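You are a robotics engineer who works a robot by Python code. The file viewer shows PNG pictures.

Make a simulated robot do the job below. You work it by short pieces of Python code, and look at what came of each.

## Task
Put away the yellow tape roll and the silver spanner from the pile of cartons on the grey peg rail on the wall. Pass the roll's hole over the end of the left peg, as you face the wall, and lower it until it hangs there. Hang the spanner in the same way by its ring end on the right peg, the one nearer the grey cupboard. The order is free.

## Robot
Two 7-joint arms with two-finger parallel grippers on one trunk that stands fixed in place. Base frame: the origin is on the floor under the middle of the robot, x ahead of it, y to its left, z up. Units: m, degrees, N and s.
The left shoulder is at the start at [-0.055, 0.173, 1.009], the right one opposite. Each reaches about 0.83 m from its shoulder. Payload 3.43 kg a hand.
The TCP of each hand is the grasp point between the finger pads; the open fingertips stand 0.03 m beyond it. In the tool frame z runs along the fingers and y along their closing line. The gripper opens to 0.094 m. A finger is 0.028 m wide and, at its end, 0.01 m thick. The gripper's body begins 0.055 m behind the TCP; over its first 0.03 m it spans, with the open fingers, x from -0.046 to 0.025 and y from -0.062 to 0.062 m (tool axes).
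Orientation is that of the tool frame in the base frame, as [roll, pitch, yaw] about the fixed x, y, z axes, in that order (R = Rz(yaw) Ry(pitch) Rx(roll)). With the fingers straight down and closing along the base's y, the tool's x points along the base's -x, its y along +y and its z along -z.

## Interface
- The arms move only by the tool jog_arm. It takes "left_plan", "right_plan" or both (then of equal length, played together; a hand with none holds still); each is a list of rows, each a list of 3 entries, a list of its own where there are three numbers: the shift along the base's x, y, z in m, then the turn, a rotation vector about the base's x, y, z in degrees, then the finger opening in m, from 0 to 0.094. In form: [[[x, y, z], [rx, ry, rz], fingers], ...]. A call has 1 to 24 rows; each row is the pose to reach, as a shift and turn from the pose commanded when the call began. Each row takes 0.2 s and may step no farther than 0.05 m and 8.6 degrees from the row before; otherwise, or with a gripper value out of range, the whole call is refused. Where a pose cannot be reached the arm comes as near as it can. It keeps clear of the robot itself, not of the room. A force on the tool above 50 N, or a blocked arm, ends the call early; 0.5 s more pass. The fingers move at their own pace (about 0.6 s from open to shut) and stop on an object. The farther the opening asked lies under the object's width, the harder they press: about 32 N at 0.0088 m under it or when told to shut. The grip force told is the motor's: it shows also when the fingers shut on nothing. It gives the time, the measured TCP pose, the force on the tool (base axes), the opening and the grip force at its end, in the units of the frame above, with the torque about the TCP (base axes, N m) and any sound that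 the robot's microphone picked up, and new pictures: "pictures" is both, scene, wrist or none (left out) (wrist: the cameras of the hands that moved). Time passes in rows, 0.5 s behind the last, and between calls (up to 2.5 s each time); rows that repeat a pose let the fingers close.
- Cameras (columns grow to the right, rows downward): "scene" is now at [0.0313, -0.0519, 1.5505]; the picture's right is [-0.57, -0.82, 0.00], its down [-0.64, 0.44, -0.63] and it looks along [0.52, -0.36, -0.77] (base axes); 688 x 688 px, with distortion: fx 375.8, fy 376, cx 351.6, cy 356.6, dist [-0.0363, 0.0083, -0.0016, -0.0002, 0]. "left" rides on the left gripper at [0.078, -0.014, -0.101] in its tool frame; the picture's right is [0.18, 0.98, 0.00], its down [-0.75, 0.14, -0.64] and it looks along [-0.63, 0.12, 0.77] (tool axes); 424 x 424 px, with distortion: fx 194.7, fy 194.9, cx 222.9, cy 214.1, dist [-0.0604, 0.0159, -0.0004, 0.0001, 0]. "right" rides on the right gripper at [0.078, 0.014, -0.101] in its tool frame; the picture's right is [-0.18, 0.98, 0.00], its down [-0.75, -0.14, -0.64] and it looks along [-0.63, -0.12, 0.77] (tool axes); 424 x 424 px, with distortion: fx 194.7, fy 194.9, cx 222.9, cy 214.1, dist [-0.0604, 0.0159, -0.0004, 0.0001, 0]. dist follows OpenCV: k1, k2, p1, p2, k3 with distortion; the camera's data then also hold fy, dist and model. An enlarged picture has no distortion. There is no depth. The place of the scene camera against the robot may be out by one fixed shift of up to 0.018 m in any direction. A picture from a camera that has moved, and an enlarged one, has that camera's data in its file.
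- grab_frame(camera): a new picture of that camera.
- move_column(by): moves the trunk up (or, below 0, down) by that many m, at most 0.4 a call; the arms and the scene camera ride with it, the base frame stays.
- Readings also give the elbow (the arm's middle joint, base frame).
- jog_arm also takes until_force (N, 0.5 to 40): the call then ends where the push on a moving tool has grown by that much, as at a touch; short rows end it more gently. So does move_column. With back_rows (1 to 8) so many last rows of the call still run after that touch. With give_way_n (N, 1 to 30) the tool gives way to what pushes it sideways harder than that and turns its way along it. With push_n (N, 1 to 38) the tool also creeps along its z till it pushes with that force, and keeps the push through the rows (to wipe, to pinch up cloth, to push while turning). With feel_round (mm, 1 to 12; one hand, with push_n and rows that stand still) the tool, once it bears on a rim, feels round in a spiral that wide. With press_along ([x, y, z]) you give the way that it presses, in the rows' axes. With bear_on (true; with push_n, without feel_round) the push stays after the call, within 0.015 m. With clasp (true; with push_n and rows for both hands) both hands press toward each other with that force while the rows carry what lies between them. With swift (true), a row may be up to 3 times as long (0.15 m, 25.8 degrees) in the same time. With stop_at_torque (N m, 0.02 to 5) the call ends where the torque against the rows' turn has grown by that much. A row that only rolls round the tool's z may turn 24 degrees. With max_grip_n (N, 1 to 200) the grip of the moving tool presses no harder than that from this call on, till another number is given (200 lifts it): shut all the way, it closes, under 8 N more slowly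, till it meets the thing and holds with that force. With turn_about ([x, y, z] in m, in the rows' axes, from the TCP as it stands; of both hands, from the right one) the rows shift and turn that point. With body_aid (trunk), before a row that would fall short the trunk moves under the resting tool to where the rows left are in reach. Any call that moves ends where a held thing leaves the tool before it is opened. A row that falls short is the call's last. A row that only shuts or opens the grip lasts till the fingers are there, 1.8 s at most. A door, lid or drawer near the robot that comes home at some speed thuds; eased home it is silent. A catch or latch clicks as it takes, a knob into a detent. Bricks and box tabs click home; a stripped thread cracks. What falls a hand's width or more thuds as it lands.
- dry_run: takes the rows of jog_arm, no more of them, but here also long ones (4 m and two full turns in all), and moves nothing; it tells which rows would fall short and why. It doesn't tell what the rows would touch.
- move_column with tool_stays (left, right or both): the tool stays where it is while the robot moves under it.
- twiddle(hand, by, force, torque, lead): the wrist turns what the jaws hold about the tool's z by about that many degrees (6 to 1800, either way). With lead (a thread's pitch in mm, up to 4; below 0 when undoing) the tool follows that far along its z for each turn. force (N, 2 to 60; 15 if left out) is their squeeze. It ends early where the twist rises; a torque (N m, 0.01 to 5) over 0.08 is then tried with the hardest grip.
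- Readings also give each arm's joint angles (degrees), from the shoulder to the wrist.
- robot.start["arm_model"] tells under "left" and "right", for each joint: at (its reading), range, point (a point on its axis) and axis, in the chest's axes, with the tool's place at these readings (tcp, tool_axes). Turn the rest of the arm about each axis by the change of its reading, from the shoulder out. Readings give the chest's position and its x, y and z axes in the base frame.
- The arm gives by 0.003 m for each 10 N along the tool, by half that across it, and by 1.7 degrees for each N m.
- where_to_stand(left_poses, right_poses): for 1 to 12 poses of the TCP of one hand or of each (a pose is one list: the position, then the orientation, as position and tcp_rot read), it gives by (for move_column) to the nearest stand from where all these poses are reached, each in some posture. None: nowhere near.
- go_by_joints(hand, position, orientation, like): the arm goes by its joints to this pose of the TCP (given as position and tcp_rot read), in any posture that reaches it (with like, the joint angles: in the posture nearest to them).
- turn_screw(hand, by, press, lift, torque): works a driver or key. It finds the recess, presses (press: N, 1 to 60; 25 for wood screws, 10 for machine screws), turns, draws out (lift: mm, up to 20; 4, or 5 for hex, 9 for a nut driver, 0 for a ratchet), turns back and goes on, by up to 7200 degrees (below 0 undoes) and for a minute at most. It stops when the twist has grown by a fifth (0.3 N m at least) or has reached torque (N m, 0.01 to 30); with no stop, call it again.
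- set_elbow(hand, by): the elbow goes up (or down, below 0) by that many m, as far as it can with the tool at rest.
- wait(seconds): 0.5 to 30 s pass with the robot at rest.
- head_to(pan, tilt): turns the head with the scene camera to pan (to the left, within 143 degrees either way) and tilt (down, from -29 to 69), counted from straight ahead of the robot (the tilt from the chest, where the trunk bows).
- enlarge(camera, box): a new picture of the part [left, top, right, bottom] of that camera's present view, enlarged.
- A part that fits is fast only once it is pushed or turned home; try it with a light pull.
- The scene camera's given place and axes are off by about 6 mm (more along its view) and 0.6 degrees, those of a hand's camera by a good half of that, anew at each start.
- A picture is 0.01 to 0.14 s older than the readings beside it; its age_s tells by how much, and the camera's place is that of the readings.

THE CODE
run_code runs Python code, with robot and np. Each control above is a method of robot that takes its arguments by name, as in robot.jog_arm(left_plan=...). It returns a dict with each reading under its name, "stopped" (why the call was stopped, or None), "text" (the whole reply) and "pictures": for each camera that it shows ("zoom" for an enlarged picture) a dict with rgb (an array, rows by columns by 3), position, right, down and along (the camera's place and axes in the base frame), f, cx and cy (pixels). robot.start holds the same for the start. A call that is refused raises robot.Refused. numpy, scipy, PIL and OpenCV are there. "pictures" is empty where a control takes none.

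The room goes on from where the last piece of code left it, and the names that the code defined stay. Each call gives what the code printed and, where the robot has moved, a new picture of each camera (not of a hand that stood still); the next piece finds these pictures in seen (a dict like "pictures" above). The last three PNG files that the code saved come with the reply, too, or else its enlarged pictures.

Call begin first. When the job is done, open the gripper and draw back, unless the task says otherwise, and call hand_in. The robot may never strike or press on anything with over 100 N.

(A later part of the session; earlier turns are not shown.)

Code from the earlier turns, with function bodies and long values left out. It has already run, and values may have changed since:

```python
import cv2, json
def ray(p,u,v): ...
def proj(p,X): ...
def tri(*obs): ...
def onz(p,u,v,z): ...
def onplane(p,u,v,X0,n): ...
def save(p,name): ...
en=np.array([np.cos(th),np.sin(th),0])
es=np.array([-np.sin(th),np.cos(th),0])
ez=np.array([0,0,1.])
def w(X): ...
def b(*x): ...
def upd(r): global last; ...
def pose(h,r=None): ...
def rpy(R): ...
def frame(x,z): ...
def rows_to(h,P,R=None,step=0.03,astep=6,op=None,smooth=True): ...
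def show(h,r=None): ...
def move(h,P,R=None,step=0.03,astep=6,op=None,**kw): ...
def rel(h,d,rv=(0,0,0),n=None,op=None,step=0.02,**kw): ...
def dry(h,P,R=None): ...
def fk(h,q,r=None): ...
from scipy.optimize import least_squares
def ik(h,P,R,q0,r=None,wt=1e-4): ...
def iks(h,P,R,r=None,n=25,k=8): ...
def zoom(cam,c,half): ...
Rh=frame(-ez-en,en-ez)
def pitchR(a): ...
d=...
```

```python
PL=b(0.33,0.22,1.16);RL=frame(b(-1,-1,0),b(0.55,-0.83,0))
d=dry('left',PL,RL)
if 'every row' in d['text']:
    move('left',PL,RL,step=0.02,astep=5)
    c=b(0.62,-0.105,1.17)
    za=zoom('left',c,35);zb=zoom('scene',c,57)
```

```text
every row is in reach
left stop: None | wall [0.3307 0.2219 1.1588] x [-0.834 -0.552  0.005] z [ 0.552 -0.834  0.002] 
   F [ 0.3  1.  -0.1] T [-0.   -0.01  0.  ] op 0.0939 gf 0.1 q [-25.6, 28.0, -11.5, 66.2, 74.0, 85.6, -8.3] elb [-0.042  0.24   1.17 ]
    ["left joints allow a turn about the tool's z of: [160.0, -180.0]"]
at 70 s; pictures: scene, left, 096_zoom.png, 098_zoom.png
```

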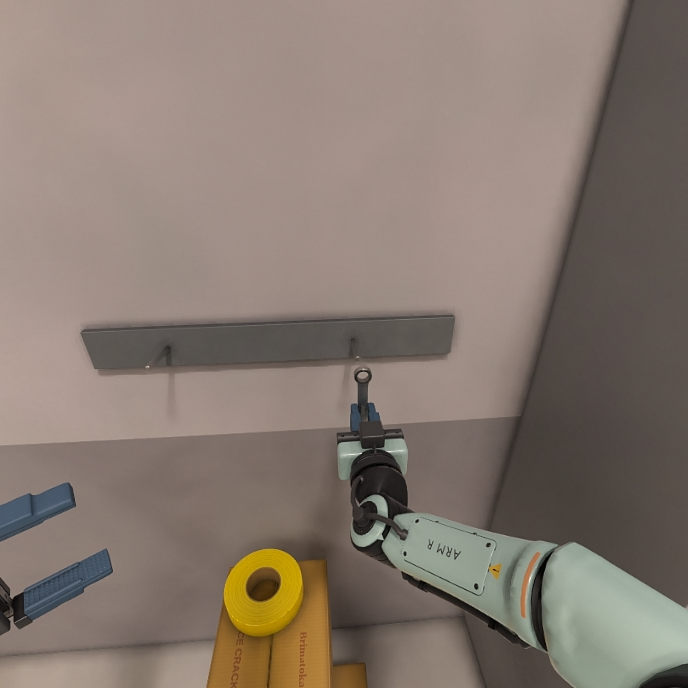

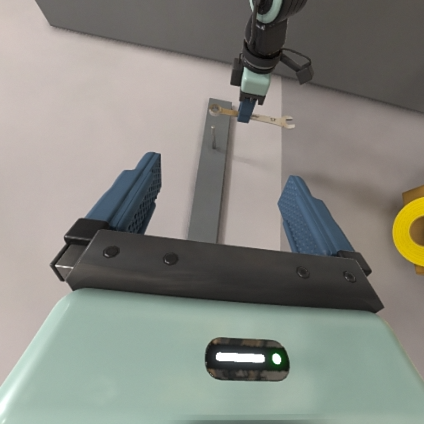

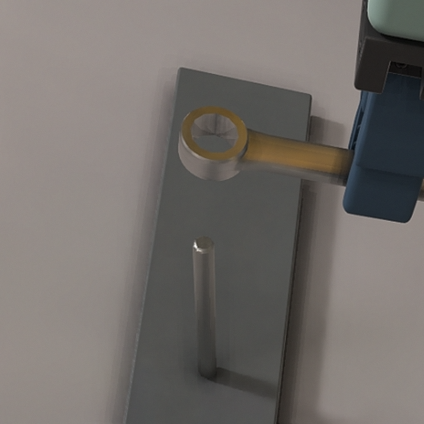

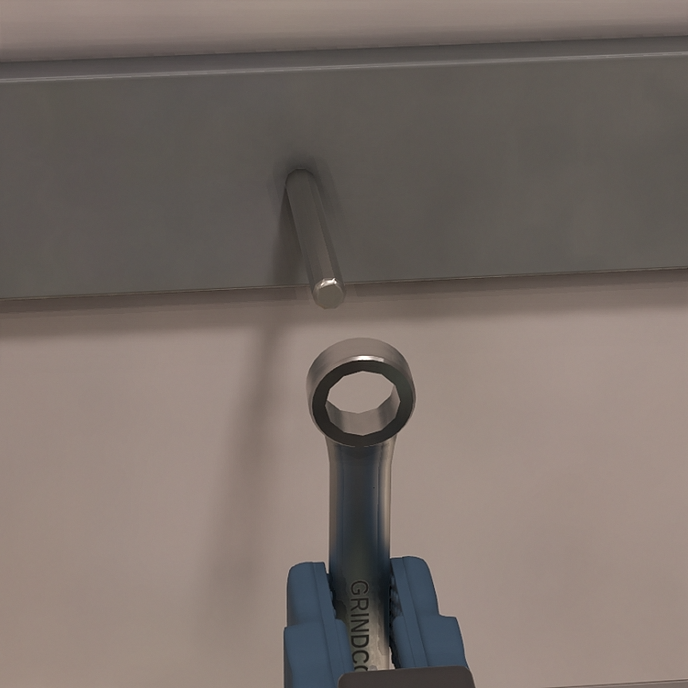

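```python
rg,e=tri((za,214.5,133),(zb,362,403));print('ring',w(rg),e)
tp,e=tri((za,203.5,245),(zb,330,294));print('tip',w(tp),e)
bs,e=tri((za,208,371),(zb,300.5,182));print('base',w(bs),e)
p,R=pose('right');print('ring in tool',R.inv().apply(rg-p))
pd=(bs-tp)/np.linalg.norm(bs-tp);print(w(pd))
pd=b(np.cos(np.radians(7.8)),0,-np.sin(np.radians(7.8)))
# near face of the ring 22 mm before the tip: far face ~10 mm before
d=tp-0.022*pd-rg;print(w(d))
rel('right',d,step=0.006)
za=zoom('left',c,35);zb=zoom('scene',c,57)
```

```text
ring [ 0.5778 -0.1066  1.1759] [0.0021 0.0021]
tip [ 0.6396 -0.1049  1.1734] [0.0022 0.0022]
base [ 0.7334 -0.1058  1.1609] [0.0025 0.0025]
ring in tool [-0.0715 -0.0004  0.0173]
[ 0.9913 -0.0086 -0.1316]
[0.04   0.0017 0.0005]
right stop: None | wall [ 0.5984 -0.1055  1.1049] x [-0.037  0.002 -0.999] z [ 0.999  0.002 -0.037] 
   F [ 0.7  0.6 -1.7] T [ 0.01 -0.    0.  ] op 0.0166 gf 31.5 q [17.3, -13.0, -1.9, 117.8, -146.6, 40.5, 137.8] elb [ 0.153 -0.238  1.234]
    ["right joints allow a turn about the tool's z of: [40.0, -340.0]"]
at 72 s; pictures: scene, right, 102_zoom.png, 104_zoom.png
```

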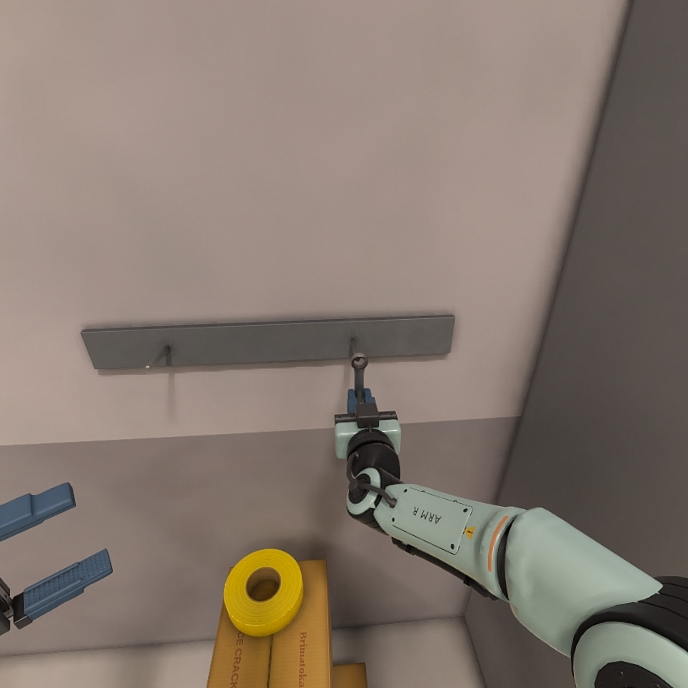

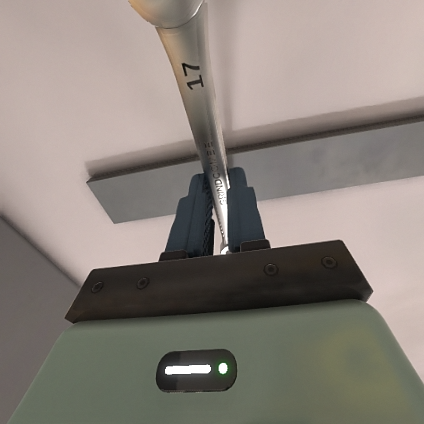

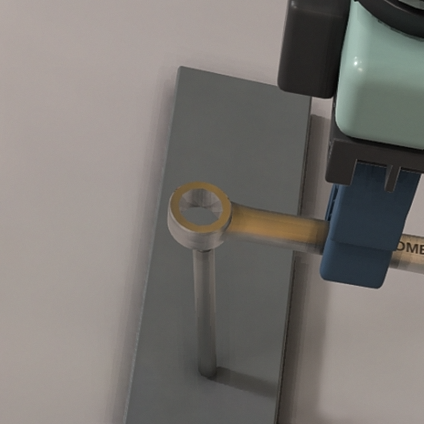

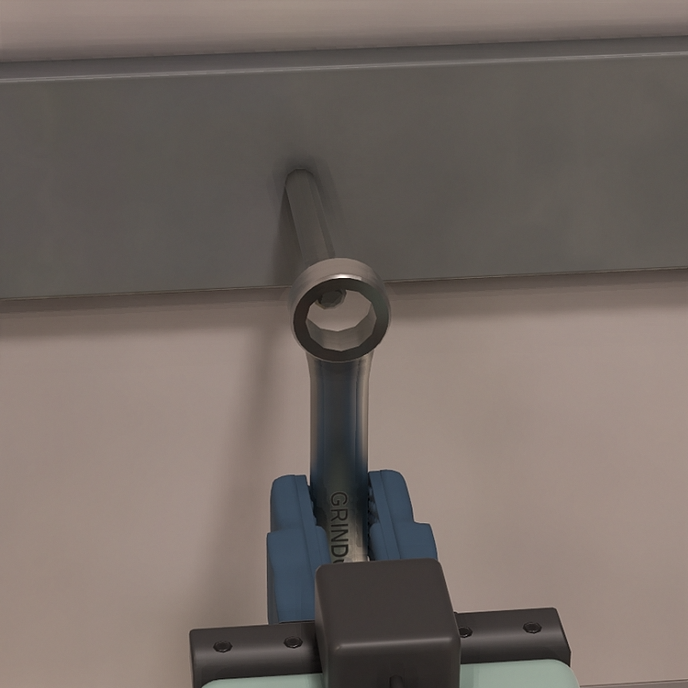

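```python
rg,e=tri((za,200.5,207.5),(zb,341.5,320));print('ring',w(rg),e, w(tp-rg))
ring_t=pose('right')[1].inv().apply(rg-pose('right')[0]);print(ring_t)
d=tp+0.012*pd-rg;print(w(d))
rel('right',d,step=0.003,until_force=3)
za=zoom('left',c,35);zb=zoom('scene',c,57)
```

```text
ring [ 0.619  -0.106   1.1769] [0.0022 0.0022] [ 0.0206  0.0011 -0.0035]
[-0.0727 -0.0003  0.018 ]
[ 0.0325  0.0011 -0.0051]
right stop: None | wall [ 0.6308 -0.1034  1.1   ] x [-0.037  0.002 -0.999] z [ 0.999  0.002 -0.037] 
   F [-0.2  0.4 -0.7] T [0.05 0.04 0.02] op 0.0166 gf 32.2 q [17.5, -7.6, -4.0, 111.5, -148.9, 38.6, 139.9] elb [ 0.179 -0.226  1.23 ]
    ["right joints allow a turn about the tool's z of: [30.0, -320.0]"]
at 75 s; pictures: scene, right, 108_zoom.png, 110_zoom.png
```

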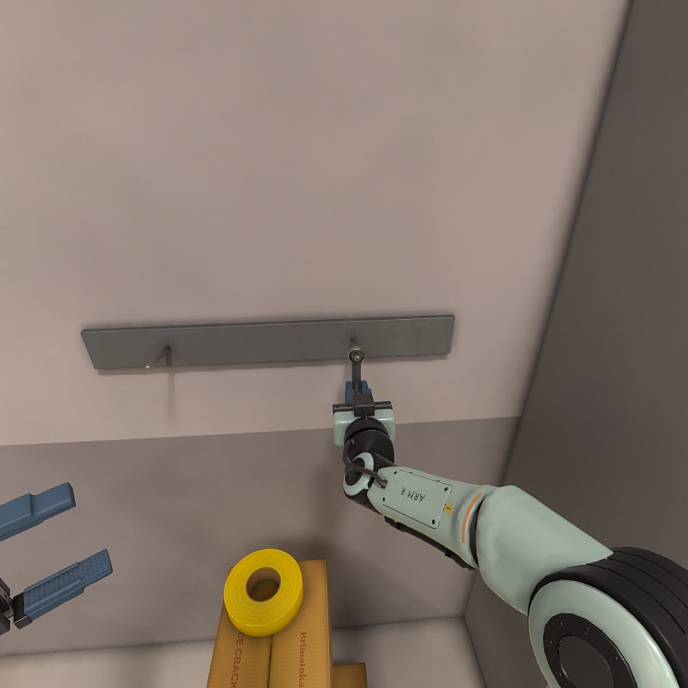

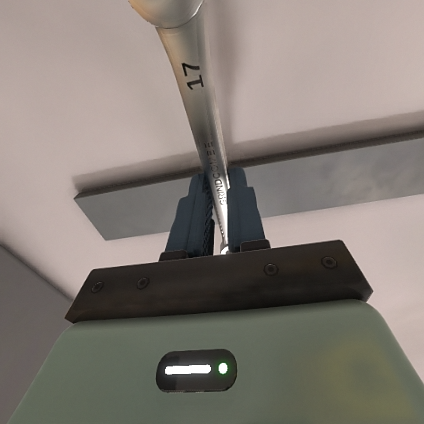

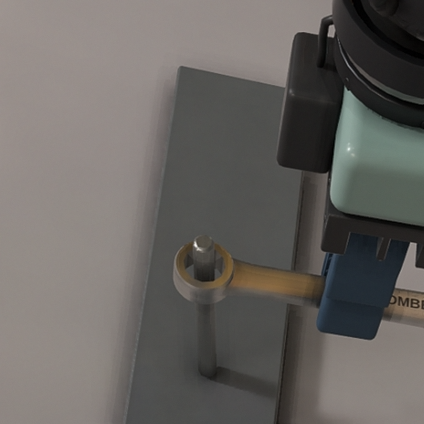

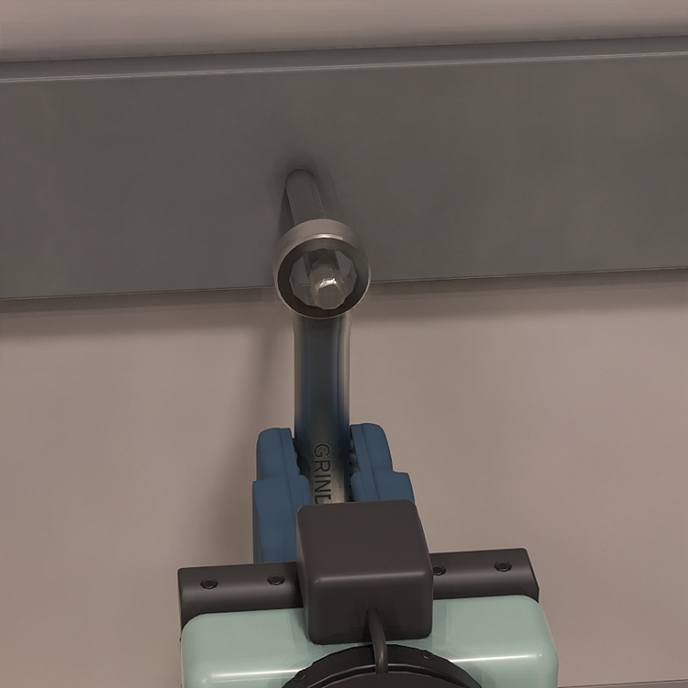

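```python
rel('right',0.048*pd-0.0008*es,step=0.003,until_force=3)
c=b(0.68,-0.105,1.16)
za=zoom('left',c,35);zb=zoom('scene',c,57)
```

```text
right stop: None | wall [ 0.6787 -0.105   1.0933] x [-0.037  0.002 -0.999] z [ 0.999  0.002 -0.037] 
   F [-0.6  0.3 -1.3] T [ 0.01  0.04 -0.01] op 0.0166 gf 32.0 q [18.6, -0.2, -6.3, 101.5, -151.5, 34.7, 142.8] elb [ 0.217 -0.207  1.215]
    ["right joints allow a turn about the tool's z of: [30.0, -310.0]"]
at 79 s; pictures: scene, right, 114_zoom.png, 116_zoom.png
```

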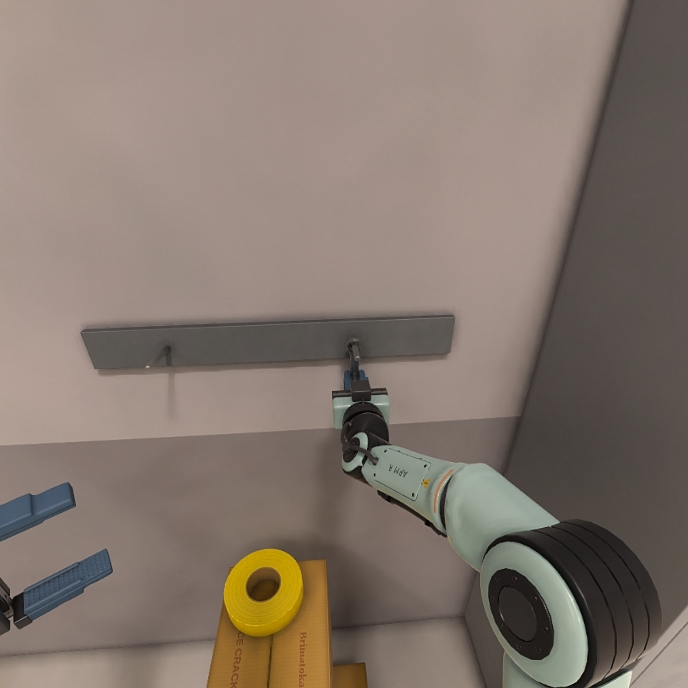

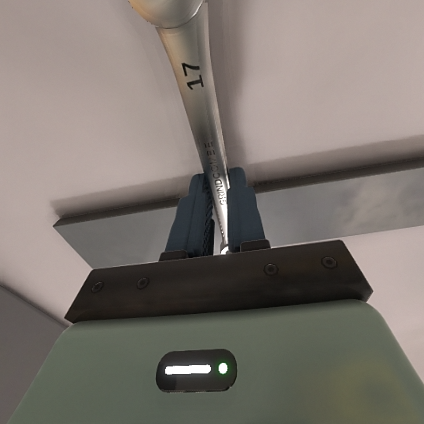

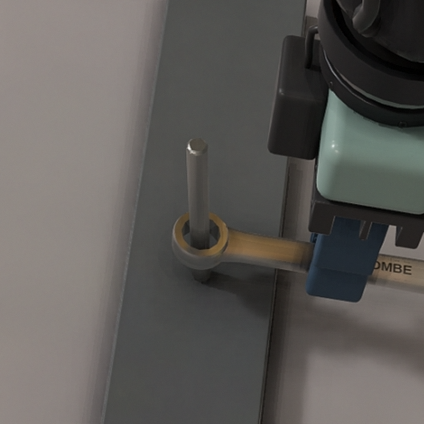

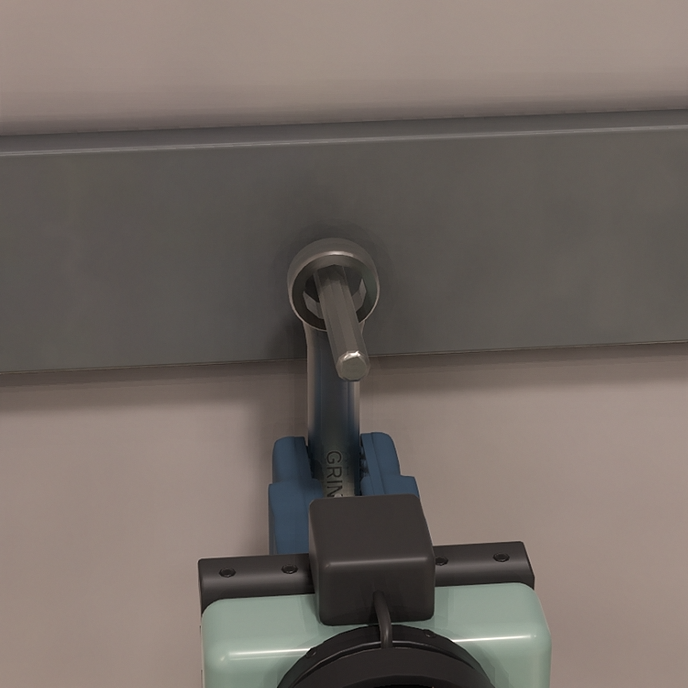

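```python
rel('right',[0,0,-0.007],n=14,until_force=2)
upd(robot.wait(seconds=1.0));show('right')
za=zoom('left',c,35);zb=zoom('scene',c,57)
```

```text
right stop: stopped in row 11 (right hand): the force on the tool changed by as much as was asked; the commanded pose now lies on the row's line, as far along as the tool got | wall [ 0.679  -0.1041  1.0904] x [-0.033  0.002 -0.999] z [ 0.999  0.005 -0.033] 
   F [0.  0.3 0.6] T [-0.01 -0.01  0.04] op 0.0166 gf 31.9 q [18.7, 0.0, -6.3, 102.0, -152.3, 35.3, 143.7] elb [ 0.216 -0.205  1.215]
    ["right joints allow a turn about the tool's z of: [30.0, -310.0]", "stopped in row 11 (right hand): the force on the tool changed by as much as was asked; the commanded pose now lies on the row's line, as far along as the tool got"]
right stop: None | wall [ 0.679  -0.1041  1.0904] x [-0.033  0.002 -0.999] z [ 0.999  0.005 -0.033] 
   F [-1.  -0.4 -0.4] T [-0.03 -0.03  0.02] op 0.0166 gf 31.4 q [18.7, 0.0, -6.3, 102.0, -152.3, 35.3, 143.7] elb [ 0.214 -0.203  1.215]
at 82 s; pictures: scene, right, 121_zoom.png, 123_zoom.png
```

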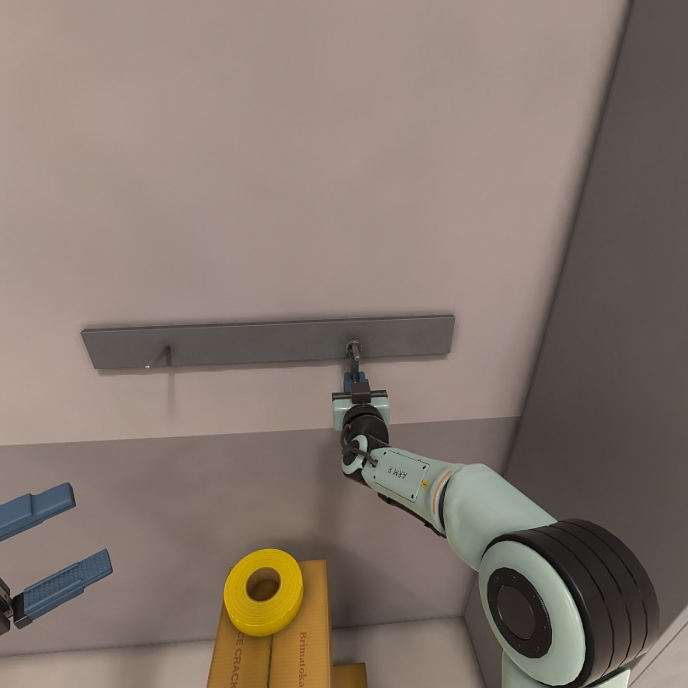

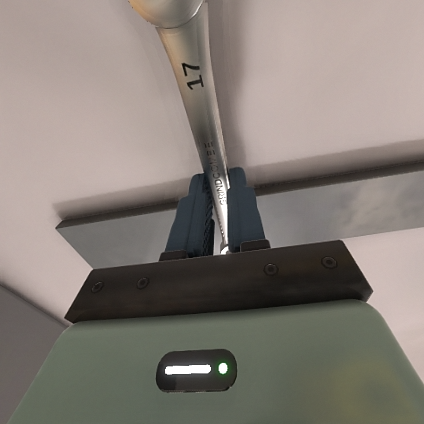

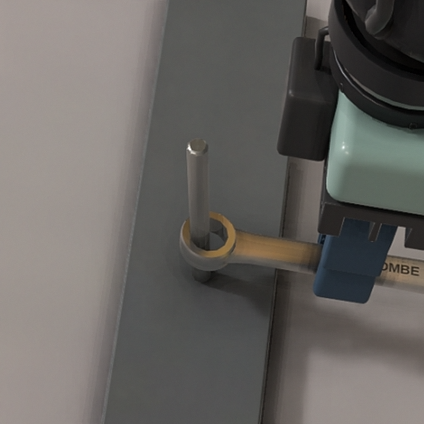

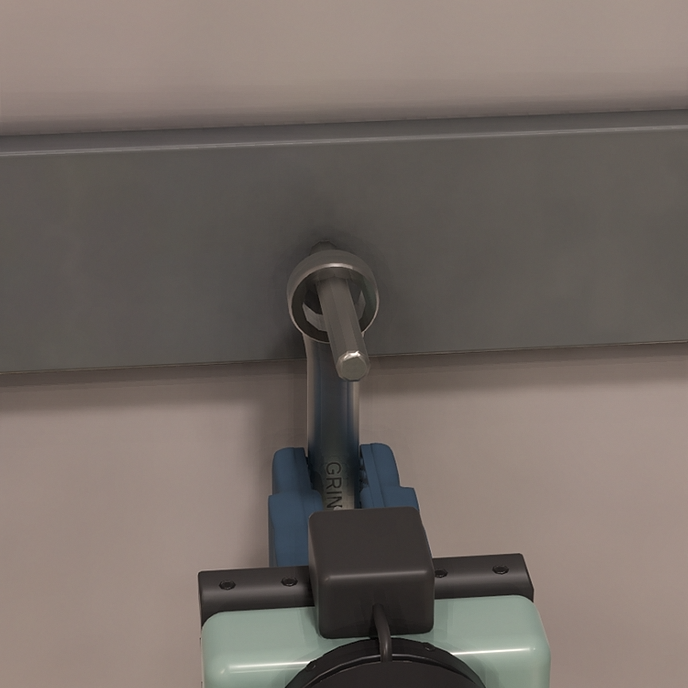

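```python
rel('right',[0,0,0],n=4,op=0.03)
rel('right',[0,0,0],n=3,op=0.06)
rel('right',b(-0.11,0,-0.01),step=0.01)
za=zoom('left',b(0.7,-0.105,1.09),60);zb=zoom('scene',b(0.68,-0.105,1.09),70)
```

```text
right stop: None | wall [ 0.6783 -0.1056  1.0909] x [-0.033  0.002 -0.999] z [ 0.999  0.005 -0.033] 
   F [ 0.6 -0.3 -0.9] T [-0.03  0.01 -0.05] op 0.0297 gf 0.1 q [18.8, 0.0, -6.4, 102.1, -152.5, 35.2, 143.9] elb [ 0.214 -0.21   1.217]
    ["right joints allow a turn about the tool's z of: [30.0, -310.0]"]
right stop: None | wall [ 0.6783 -0.1056  1.0908] x [-0.035  0.002 -0.999] z [ 0.999  0.002 -0.035] 
   F [0.  0.6 0.8] T [ 0.01 -0.    0.02] op 0.0597 gf 0.1 q [18.8, 0.0, -6.4, 102.1, -152.5, 35.2, 143.9] elb [ 0.214 -0.21   1.217]
    ["right joints allow a turn about the tool's z of: [30.0, -310.0]"]
right stop: None | wall [ 0.5704 -0.1049  1.0799] x [-0.033  0.002 -0.999] z [ 0.999  0.002 -0.033] 
   F [ 0.8 -0.6  0. ] T [0.01 0.01 0.01] op 0.0597 gf 0.1 q [15.7, -15.0, -2.5, 126.0, -149.2, 46.5, 141.4] elb [ 0.143 -0.241  1.237]
    ["right joints allow a turn about the tool's z of: [40.0, -340.0]"]
at 87 s; pictures: scene, right, 129_zoom.png, 131_zoom.png
```

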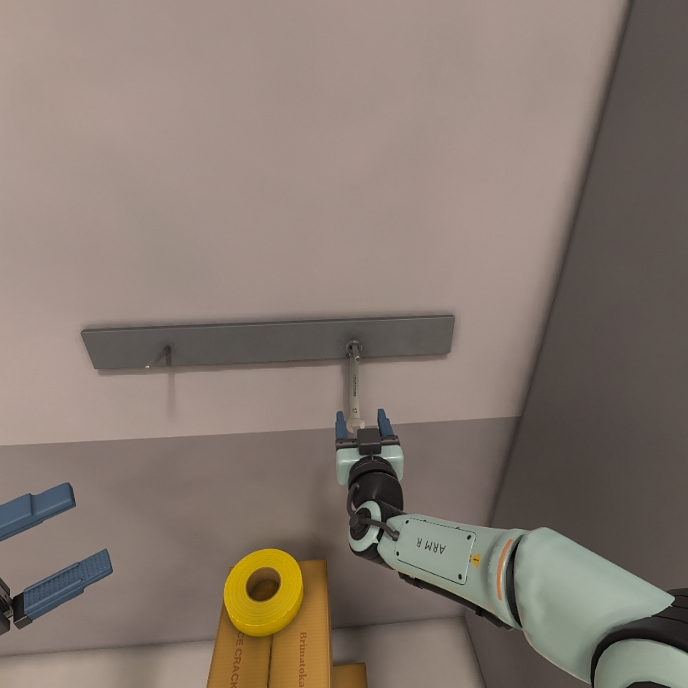

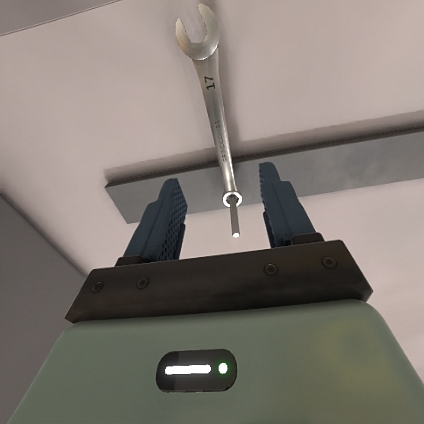

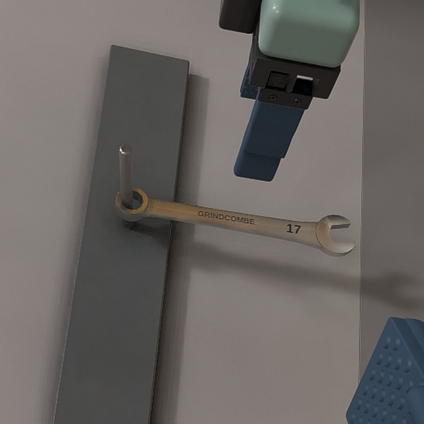

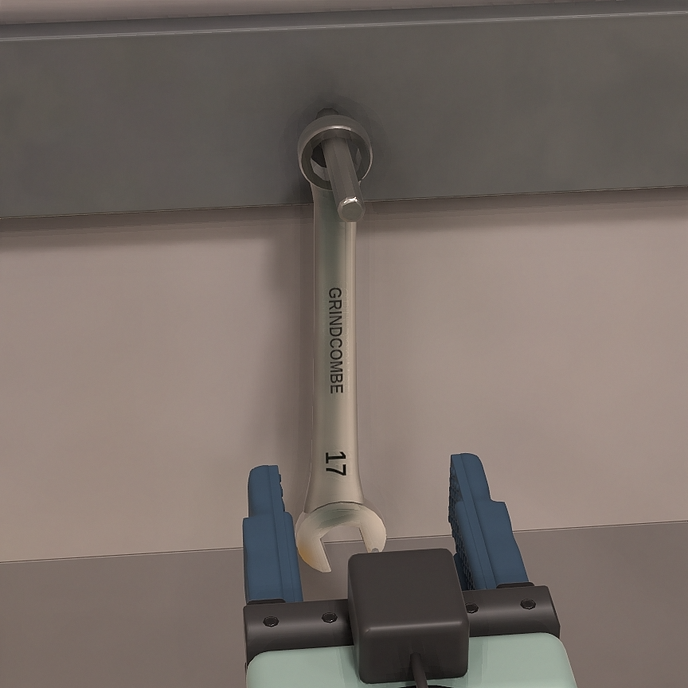

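```python
PL=b(0.12,0.46,1.16);RL=frame(b(-0.3,-1,0),b(0.9,-0.4,0))
d=dry('left',PL,RL)
if 'every row' in d['text']: move('left',PL,RL,step=0.02,astep=5)
for P,a in [(b(0.53,-0.07,1.035),30),(b(0.50,-0.04,0.98),50),(b(0.50,0.02,0.86),90)]:
    d=dry('right',P,pitchR(a))
    if 'every row' not in d['text']: break
    r=move('right',P,pitchR(a),step=0.015,astep=4,op=0.08)
    if r['stopped'] or w(r['right_elbow'])[1]<-0.36: break
upd(robot.head_to(pan=-35,tilt=55));
```

```text
every row is in reach
left stop: None | wall [0.118  0.4626 1.163 ] x [-0.407 -0.914 -0.002] z [ 0.914 -0.407  0.   ] 
   F [-0.4  1.3  0.1] T [-0.01  0.03  0.01] op 0.0939 gf 0.1 q [2.4, 11.7, -24.2, 72.9, 80.3, 95.4, -11.9] elb [-0.159  0.261  1.189]
    ["left joints allow a turn about the tool's z of: [160.0, -180.0]"]
every row is in reach
right stop: None | wall [ 0.5295 -0.069   1.0358] x [-0.502 -0.003 -0.865] z [ 0.865 -0.004 -0.501] 
   F [0.4 0.2 0.8] T [-0.03  0.01 -0.01] op 0.0798 gf 0.1 q [18.2, -17.4, 8.8, 120.5, -91.4, 34.6, 93.5] elb [ 0.129 -0.238  1.242]
    ["right joints allow a turn about the tool's z of: [80.0, -260.0]"]
every row is in reach
right stop: None | wall [ 0.5004 -0.0412  0.9798] x [-0.767  0.004 -0.641] z [ 0.641  0.005 -0.767] 
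   F [ 0.1 -0.  -0.2] T [-0.   -0.04 -0.02] op 0.0798 gf 0.1 q [12.8, -12.0, 7.3, 115.7, -60.9, 41.3, 70.5] elb [ 0.155 -0.231  1.234]
    ["right joints allow a turn about the tool's z of: [210.0, -240.0]"]
every row is in reach
right stop: None | wall [0.499  0.0209 0.8598] x [-1.    -0.002  0.   ] z [ 0. -0. -1.] 
   F [0.  0.4 0.6] T [-0.   -0.01  0.  ] op 0.0798 gf 0.0 q [14.2, 16.2, 4.3, 88.8, -21.3, 62.3, 40.3] elb [ 0.275 -0.153  1.173]
    ["right joints allow a turn about the tool's z of: [140.0, -220.0]"]
at 99 s; pictures: scene, right, left
```

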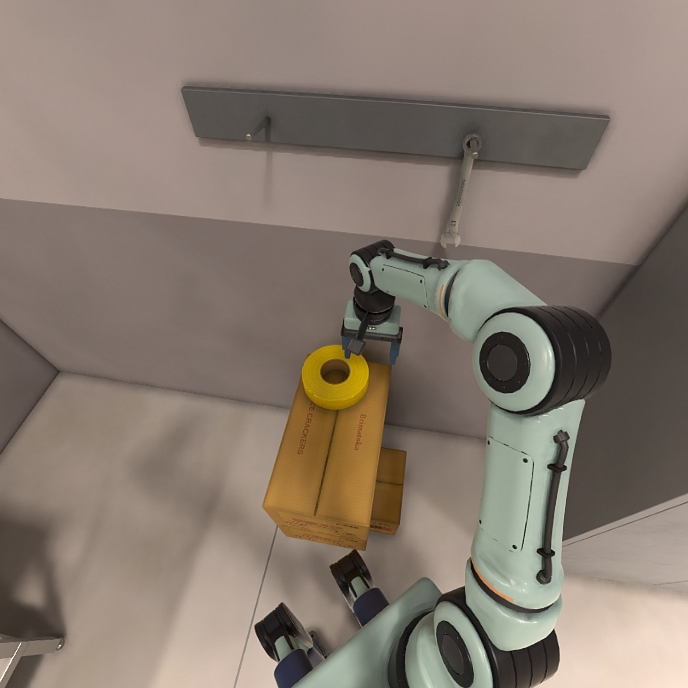

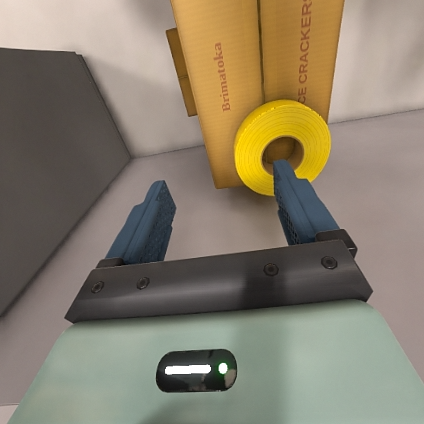

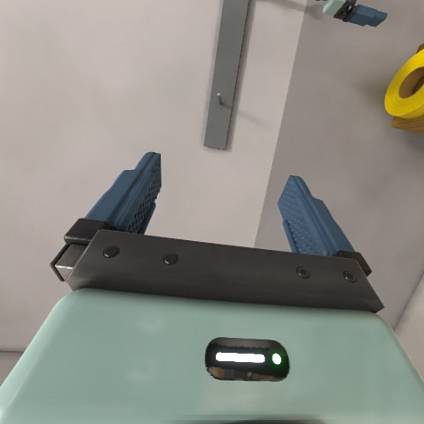

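```python
ya=b(0.5,0.866,0);xa=np.cross(ya,-ez);Rr=frame(xa,-ez)
move('right',b(0.585,0.11,0.76),Rr,step=0.015,astep=4)
G1=seen_r=robot.grab_frame(camera='right')['pictures']['right']
zt1=zoom('right',b(0.59,0.12,0.61),90)
move('right',b(0.56,0.06,0.70),Rr,step=0.015,astep=4)
zt2=zoom('right',b(0.59,0.12,0.61),100)
```

```text
right stop: None | wall [0.5826 0.1086 0.7591] x [-0.868  0.497 -0.   ] z [-0.004 -0.008 -1.   ] 
   F [ 0.5  0.9 -0.2] T [-0.01  0.02  0.  ] op 0.0798 gf 0.0 q [9.8, 47.6, -1.6, 50.2, -17.5, 69.0, 66.5] elb [ 0.346 -0.053  1.042]
    ["right joints allow a turn about the tool's z of: [120.0, -250.0]"]
right stop: None | wall [0.5646 0.0611 0.7017] x [-0.864  0.503 -0.   ] z [ 0.004  0.008 -1.   ] 
   F [-0.5 -0.1  0.4] T [-0.01  0.   -0.02] op 0.0798 gf 0.0 q [15.3, 42.7, -0.7, 70.1, -19.6, 52.3, 67.3] elb [ 0.349 -0.087  1.057]
    ["right joints allow a turn about the tool's z of: [140.0, -260.0]"]
at 103 s; pictures: scene, right, 146_zoom.png, 149_zoom.png
```

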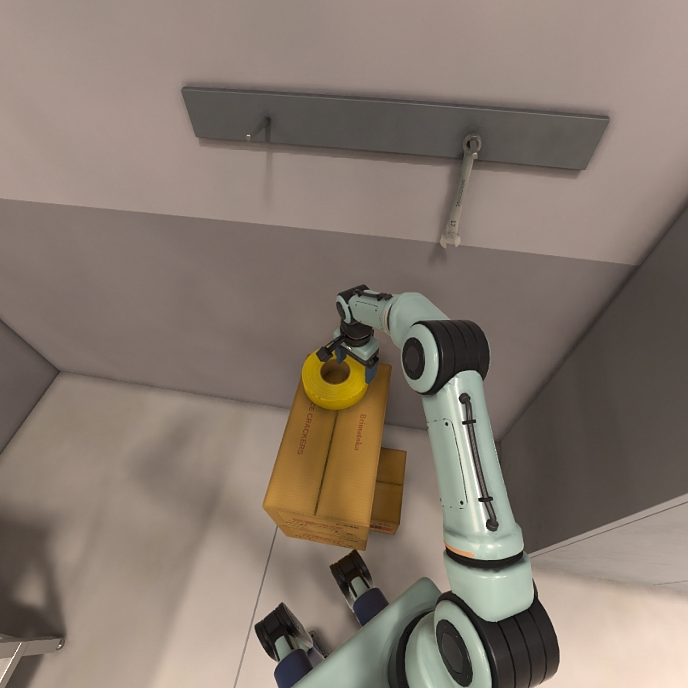

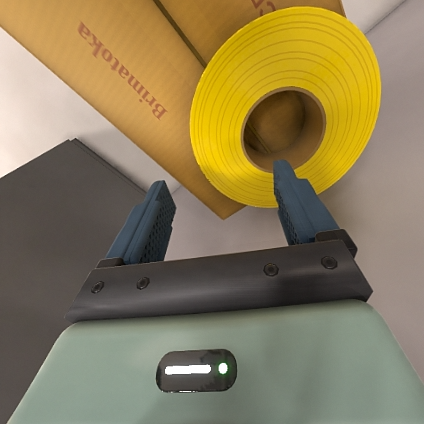

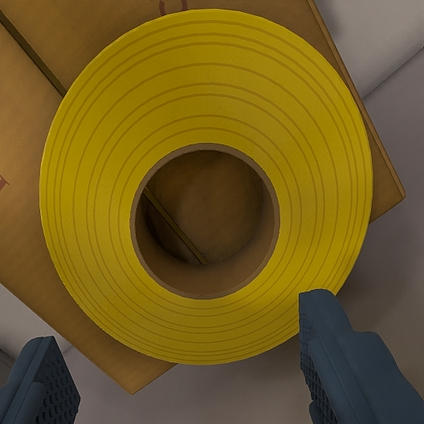

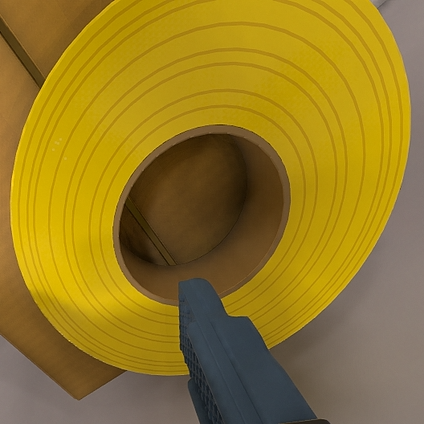

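```python
def ymask(p):
    h=cv2.cvtColor(p['rgb'],cv2.COLOR_RGB2HSV).astype(int)
    return ((h[...,0]>=23)&(h[...,0]<=32)&(h[...,1]>200)&(h[...,2]>90)).astype(np.uint8)
def conts(p):
    m=cv2.morphologyEx(ymask(p),cv2.MORPH_CLOSE,np.ones((3,3),np.uint8))
    cs,hi=cv2.findContours(m,cv2.RETR_LIST,cv2.CHAIN_APPROX_NONE)
    return np.vstack([c[:,0] for c in cs if len(c)>200])[::4].astype(float)
def fitc(p,pts,z,c0,r0,tol=0.012):
    X=np.array([onz(p,u,v,z) for u,v in pts])[:,:2];x=np.r_[c0[:2],r0]
    for t in (tol,0.004,0.0015):
        k=abs(np.linalg.norm(X-x[:2],axis=1)-x[2])<t
        x=least_squares(lambda x:np.linalg.norm(X[k]-x[:2],axis=1)-x[2],x,loss='soft_l1',f_scale=0.0005).x
    return w(np.r_[x[:2],z]),round(x[2],4),k.sum()
for z in (0.605,0.61,0.615,0.62):
    for p in (zt1,zt2):
        pts=conts(p);c0=b(0.59,0.118,z)
        print(fitc(p,pts,z,c0,0.04),fitc(p,pts,z,c0,0.087))
print('core thickness', np.linalg.norm(onz(zt2,283,200,.612)-onz(zt2,290.5,198,.612)))
```

```text
(array([0.5934, 0.1131, 0.605 ]), np.float64(0.0427), np.int64(115)) (array([0.5924, 0.1138, 0.605 ]), np.float64(0.0902), np.int64(239))
(array([0.5937, 0.116 , 0.605 ]), np.float64(0.0432), np.int64(122)) (array([0.5925, 0.1161, 0.605 ]), np.float64(0.0914), np.int64(217))
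(array([0.5921, 0.114 , 0.61  ]), np.float64(0.0418), np.int64(115)) (array([0.5911, 0.1147, 0.61  ]), np.float64(0.0885), np.int64(239))
(array([0.5915, 0.1159, 0.61  ]), np.float64(0.0422), np.int64(122)) (array([0.5903, 0.1159, 0.61  ]), np.float64(0.0891), np.int64(217))
(array([0.5908, 0.1149, 0.615 ]), np.float64(0.041), np.int64(115)) (array([0.5898, 0.1155, 0.615 ]), np.float64(0.0867), np.int64(239))
(array([0.5893, 0.1158, 0.615 ]), np.float64(0.0411), np.int64(122)) (array([0.5881, 0.1158, 0.615 ]), np.float64(0.0868), np.int64(217))
(array([0.5895, 0.1158, 0.62  ]), np.float64(0.0402), np.int64(115)) (array([0.5885, 0.1164, 0.62  ]), np.float64(0.0849), np.int64(239))
(array([0.587 , 0.1156, 0.62  ]), np.float64(0.04), np.int64(122)) (array([0.5859, 0.1157, 0.62  ]), np.float64(0.0844), np.int64(217))
core thickness 0.00324526776646805
at 103 s; pictures: none, as the robot has not moved
```

```python
rc=b(0.590,0.115,0.613)
Pg=rc-ya*(0.0616-0.0025);Pg[2]=0.655
move('right',Pg+[0,0,0.015],Rr,step=0.01)
move('right',Pg,Rr,step=0.005)
p,R=pose('right');print(R.inv().apply(rc-p))
```

```text
right stop: None | wall [0.558  0.0625 0.6685] x [-0.864  0.503  0.003] z [-0.003  0.002 -1.   ] 
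   F [-0.5  0.1  0.2] T [-0.01  0.04 -0.01] op 0.0798 gf 0.1 q [15.6, 46.3, -1.2, 69.7, -19.5, 49.6, 67.6] elb [ 0.358 -0.081  1.042]
    ["right joints allow a turn about the tool's z of: [140.0, -260.0]"]
right stop: None | wall [0.5615 0.0662 0.6555] x [-0.869  0.495  0.   ] z [-0.003 -0.006 -1.   ] 
   F [-0.7  0.  -0.9] T [-0.   -0.01  0.05] op 0.0798 gf 0.0 q [15.5, 48.6, -1.5, 67.7, -19.8, 49.6, 67.3] elb [ 0.36  -0.073  1.029]
    ["right joints allow a turn about the tool's z of: [140.0, -260.0]"]
[-0.0006  0.0568  0.0421]
at 105 s; pictures: scene, right
```

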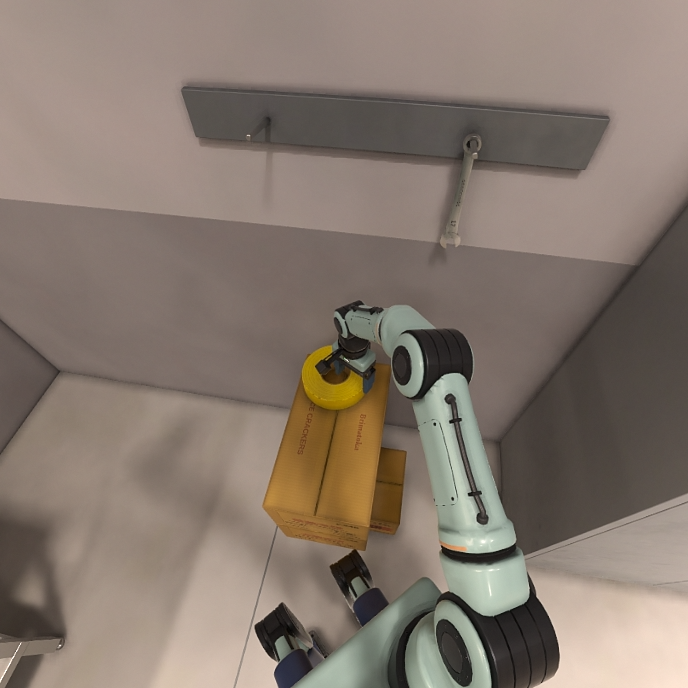

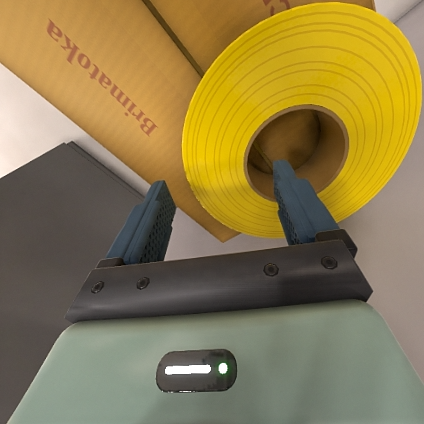

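```python
d=Pg-pose('right')[0];d[2]=0.6005-pose('right')[0][2]
rel('right',d,n=14,until_force=4)
p,R=pose('right');print(R.inv().apply(rc-p))
```

```text
right stop: None | wall [0.5587 0.0622 0.6011] x [-0.869  0.495 -0.002] z [-0.002 -0.007 -1.   ] 
   F [0.4 0.5 0.1] T [ 0.02  0.01 -0.04] op 0.0798 gf 0.0 q [17.0, 55.1, -2.2, 65.1, -19.7, 45.2, 66.7] elb [ 0.368 -0.066  0.994]
    ["right joints allow a turn about the tool's z of: [140.0, -260.0]"]
[-0.001   0.0613 -0.0123]
at 108 s; pictures: scene, right
```

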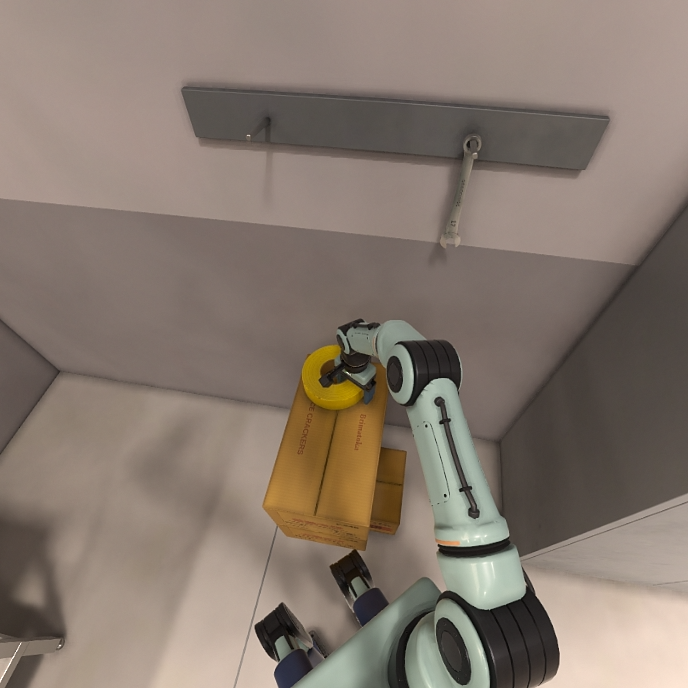

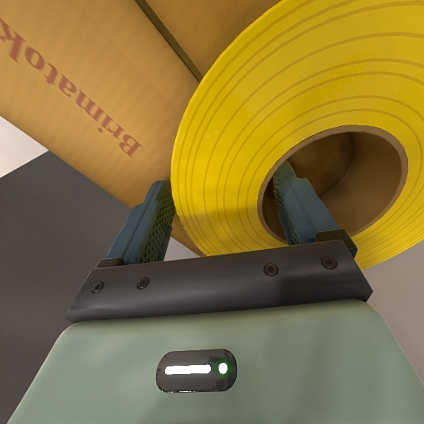

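```python
rel('right',0.002*ya,n=2,op=0.066)
rel('right',[0,0,0],n=6,op=0.0,max_grip_n=200)
K1=robot.grab_frame(camera='right')['pictures']['right'];save(K1,'k1.png')
rel('right',[0,0,0.015],n=8)
upd(robot.wait(seconds=1.5));show('right')
```

```text
right stop: None | wall [0.561  0.0647 0.6014] x [-0.869  0.495  0.   ] z [-0.003 -0.006 -1.   ] 
   F [ 0.6 -0.2  0.6] T [-0.   -0.03 -0.02] op 0.0658 gf 0.1 q [16.8, 55.7, -2.2, 64.1, -19.6, 45.7, 66.8] elb [ 0.368 -0.068  0.992]
    ["right joints allow a turn about the tool's z of: [140.0, -260.0]"]
right stop: None | wall [0.5607 0.0646 0.6016] x [-0.871  0.491 -0.009] z [ 0.006 -0.007 -1.   ] 
   F [-0.5  0.4 -0.2] T [-0.01  0.01  0.03] op 0.0562 gf 31.5 q [16.7, 55.4, -2.4, 64.8, -19.8, 45.0, 66.9] elb [ 0.366 -0.066  0.993]
    ["right joints allow a turn about the tool's z of: [140.0, -260.0]"]
right stop: None | wall [0.5615 0.0641 0.6152] x [-0.872  0.489 -0.002] z [-0.002 -0.007 -1.   ] 
   F [ 0.6 -0.1 -7.9] T [-0.51  0.28  0.02] op 0.0562 gf 31.6 q [16.3, 53.6, -2.4, 65.6, -19.5, 46.3, 66.8] elb [ 0.362 -0.067  1.004]
    ["right joints allow a turn about the tool's z of: [140.0, -260.0]"]
right stop: None | wall [0.5614 0.064  0.6151] x [-0.872  0.489 -0.003] z [-0.    -0.008 -1.   ] 
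   F [-0.1  0.4 -8.2] T [-0.47  0.25  0.02] op 0.0562 gf 31.8 q [16.3, 53.6, -2.4, 65.6, -19.6, 46.3, 66.8] elb [ 0.362 -0.067  1.004]
at 115 s; pictures: scene, right, k1.png
```

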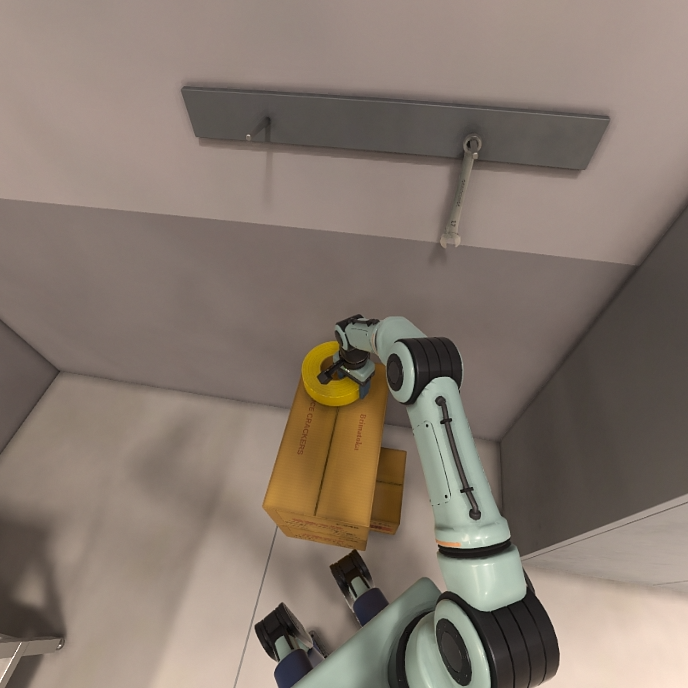

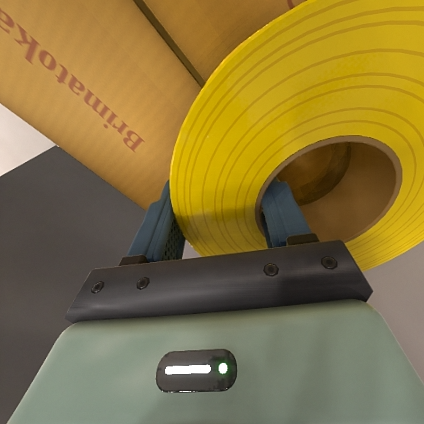

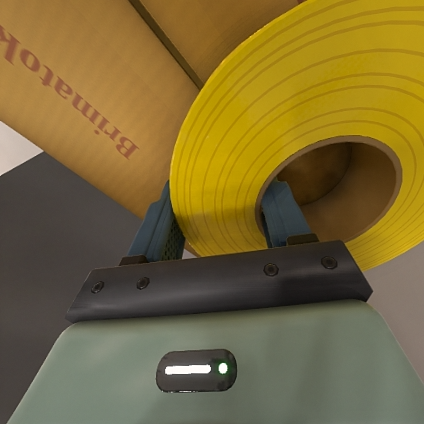

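```python
p,R=pose('right')
K2=seen['right'];pts=conts(K2)
c0=p+R.apply([0,0.062,-0.012])
for dz in (0.010,0.012,0.014):
    z=p[2]+dz
    a=fitc(K2,pts,z,c0,0.0415);o=fitc(K2,pts,z,c0,0.0875)
    print(R.inv().apply(b(a[0])-p),a[1:],R.inv().apply(b(o[0])-p),o[1:])
rel('right',[0,0,-0.018],n=12,until_force=7)
upd(robot.wait(seconds=1.0));show('right')
```

```text
[-0.0021  0.0596 -0.0104] (np.float64(0.042), np.int64(77)) [ 0.0008  0.0584 -0.0104] (np.float64(0.0868), np.int64(88))
[-0.0004  0.0585 -0.0124] (np.float64(0.0411), np.int64(77)) [ 0.0025  0.0574 -0.0124] (np.float64(0.0849), np.int64(88))
[ 0.0014  0.0575 -0.0144] (np.float64(0.0401), np.int64(77)) [ 0.0042  0.0565 -0.0144] (np.float64(0.0829), np.int64(88))
right stop: stopped in row 12 (right hand): the force on the tool changed by as much as was asked; the commanded pose now lies on the row's line, as far along as the tool got | wall [0.5604 0.0642 0.6015] x [-0.871  0.491 -0.003] z [ 0.001 -0.005 -1.   ] 
   F [-0.2 -0.2 -7.7] T [-0.47  0.12  0.02] op 0.0562 gf 32.2 q [16.6, 55.2, -2.6, 65.2, -19.5, 44.8, 66.7] elb [ 0.363 -0.066  0.997]
    ["right joints allow a turn about the tool's z of: [140.0, -260.0]", "stopped in row 12 (right hand): the force on the tool changed by as much as was asked; the commanded pose now lies on the row's line, as far along as the tool got"]
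right stop: None | wall [0.5604 0.0643 0.6017] x [-0.871  0.491 -0.003] z [ 0.001 -0.005 -1.   ] 
   F [-0.8  0.  -8.5] T [-0.44  0.2   0.01] op 0.0562 gf 32.0 q [16.5, 55.2, -2.6, 65.1, -19.5, 44.9, 66.7] elb [ 0.364 -0.065  0.996]
at 119 s; pictures: scene, right
```

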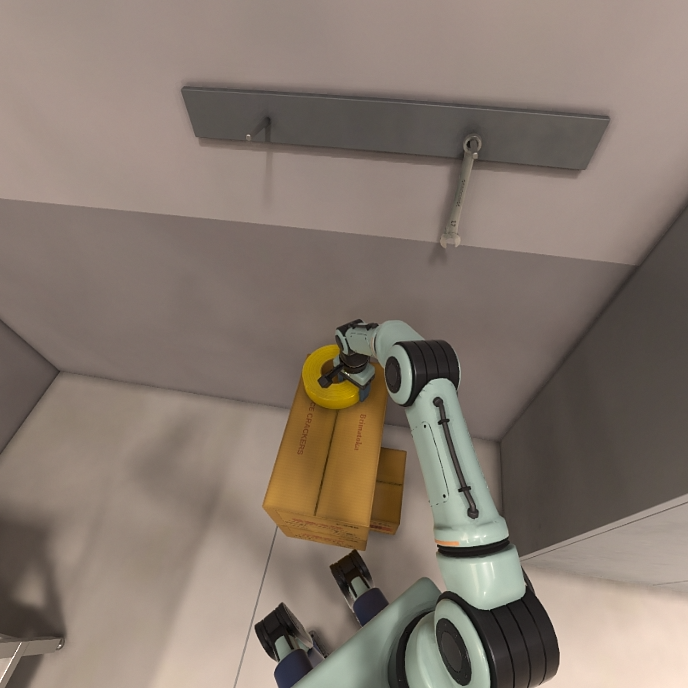

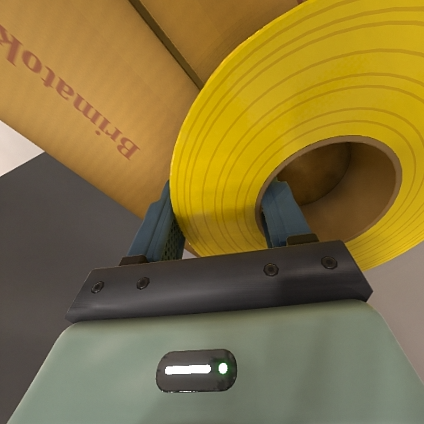

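```python
rel('right',[0,0,-0.0015],n=3)
rel('right',[0,0,0],n=4,op=0.078)
rel('right',[0,0,0.075],n=8)
zt3=robot.grab_frame(camera='right')['pictures']['right']
pts=conts(zt3)
for z in (0.611,0.613): print(fitc(zt3,pts,z,rc,0.0415),fitc(zt3,pts,z,rc,0.0875))
```

```text
right stop: None | wall [0.5604 0.0651 0.6001] x [-0.871  0.491 -0.003] z [ 0.002 -0.003 -1.   ] 
   F [ 1.1 -0.1 -6.8] T [-0.15  0.23 -0.06] op 0.0562 gf 31.6 q [16.5, 55.3, -2.6, 64.9, -19.5, 44.9, 66.7] elb [ 0.366 -0.067  0.991]
    ["right joints allow a turn about the tool's z of: [140.0, -260.0]"]
right stop: None | wall [0.5629 0.0655 0.6003] x [-0.87   0.492 -0.002] z [ 0.001 -0.002 -1.   ] 
   F [-0.1  0.5 -0.5] T [ 0.01  0.01 -0.01] op 0.078 gf 0.0 q [16.6, 55.7, -2.5, 64.2, -19.3, 45.2, 66.5] elb [ 0.366 -0.064  0.99 ]
    ["right joints allow a turn about the tool's z of: [140.0, -260.0]"]
right stop: None | wall [0.5613 0.0654 0.675 ] x [-0.87   0.492 -0.002] z [ 0.001 -0.002 -1.   ] 
   F [-0.5 -0.1 -0.2] T [ 0.01 -0.01  0.  ] op 0.078 gf 0.1 q [14.2, 46.4, -2.8, 68.6, -18.5, 50.5, 66.5] elb [ 0.354 -0.077  1.044]
    ["right joints allow a turn about the tool's z of: [140.0, -260.0]"]
(array([0.5924, 0.1161, 0.611 ]), np.float64(0.0421), np.int64(59)) (array([0.5904, 0.1166, 0.611 ]), np.float64(0.0875), np.int64(140))
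(array([0.5913, 0.1161, 0.613 ]), np.float64(0.0416), np.int64(59)) (array([0.5893, 0.1166, 0.613 ]), np.float64(0.0864), np.int64(140))
at 123 s; pictures: scene, right
```

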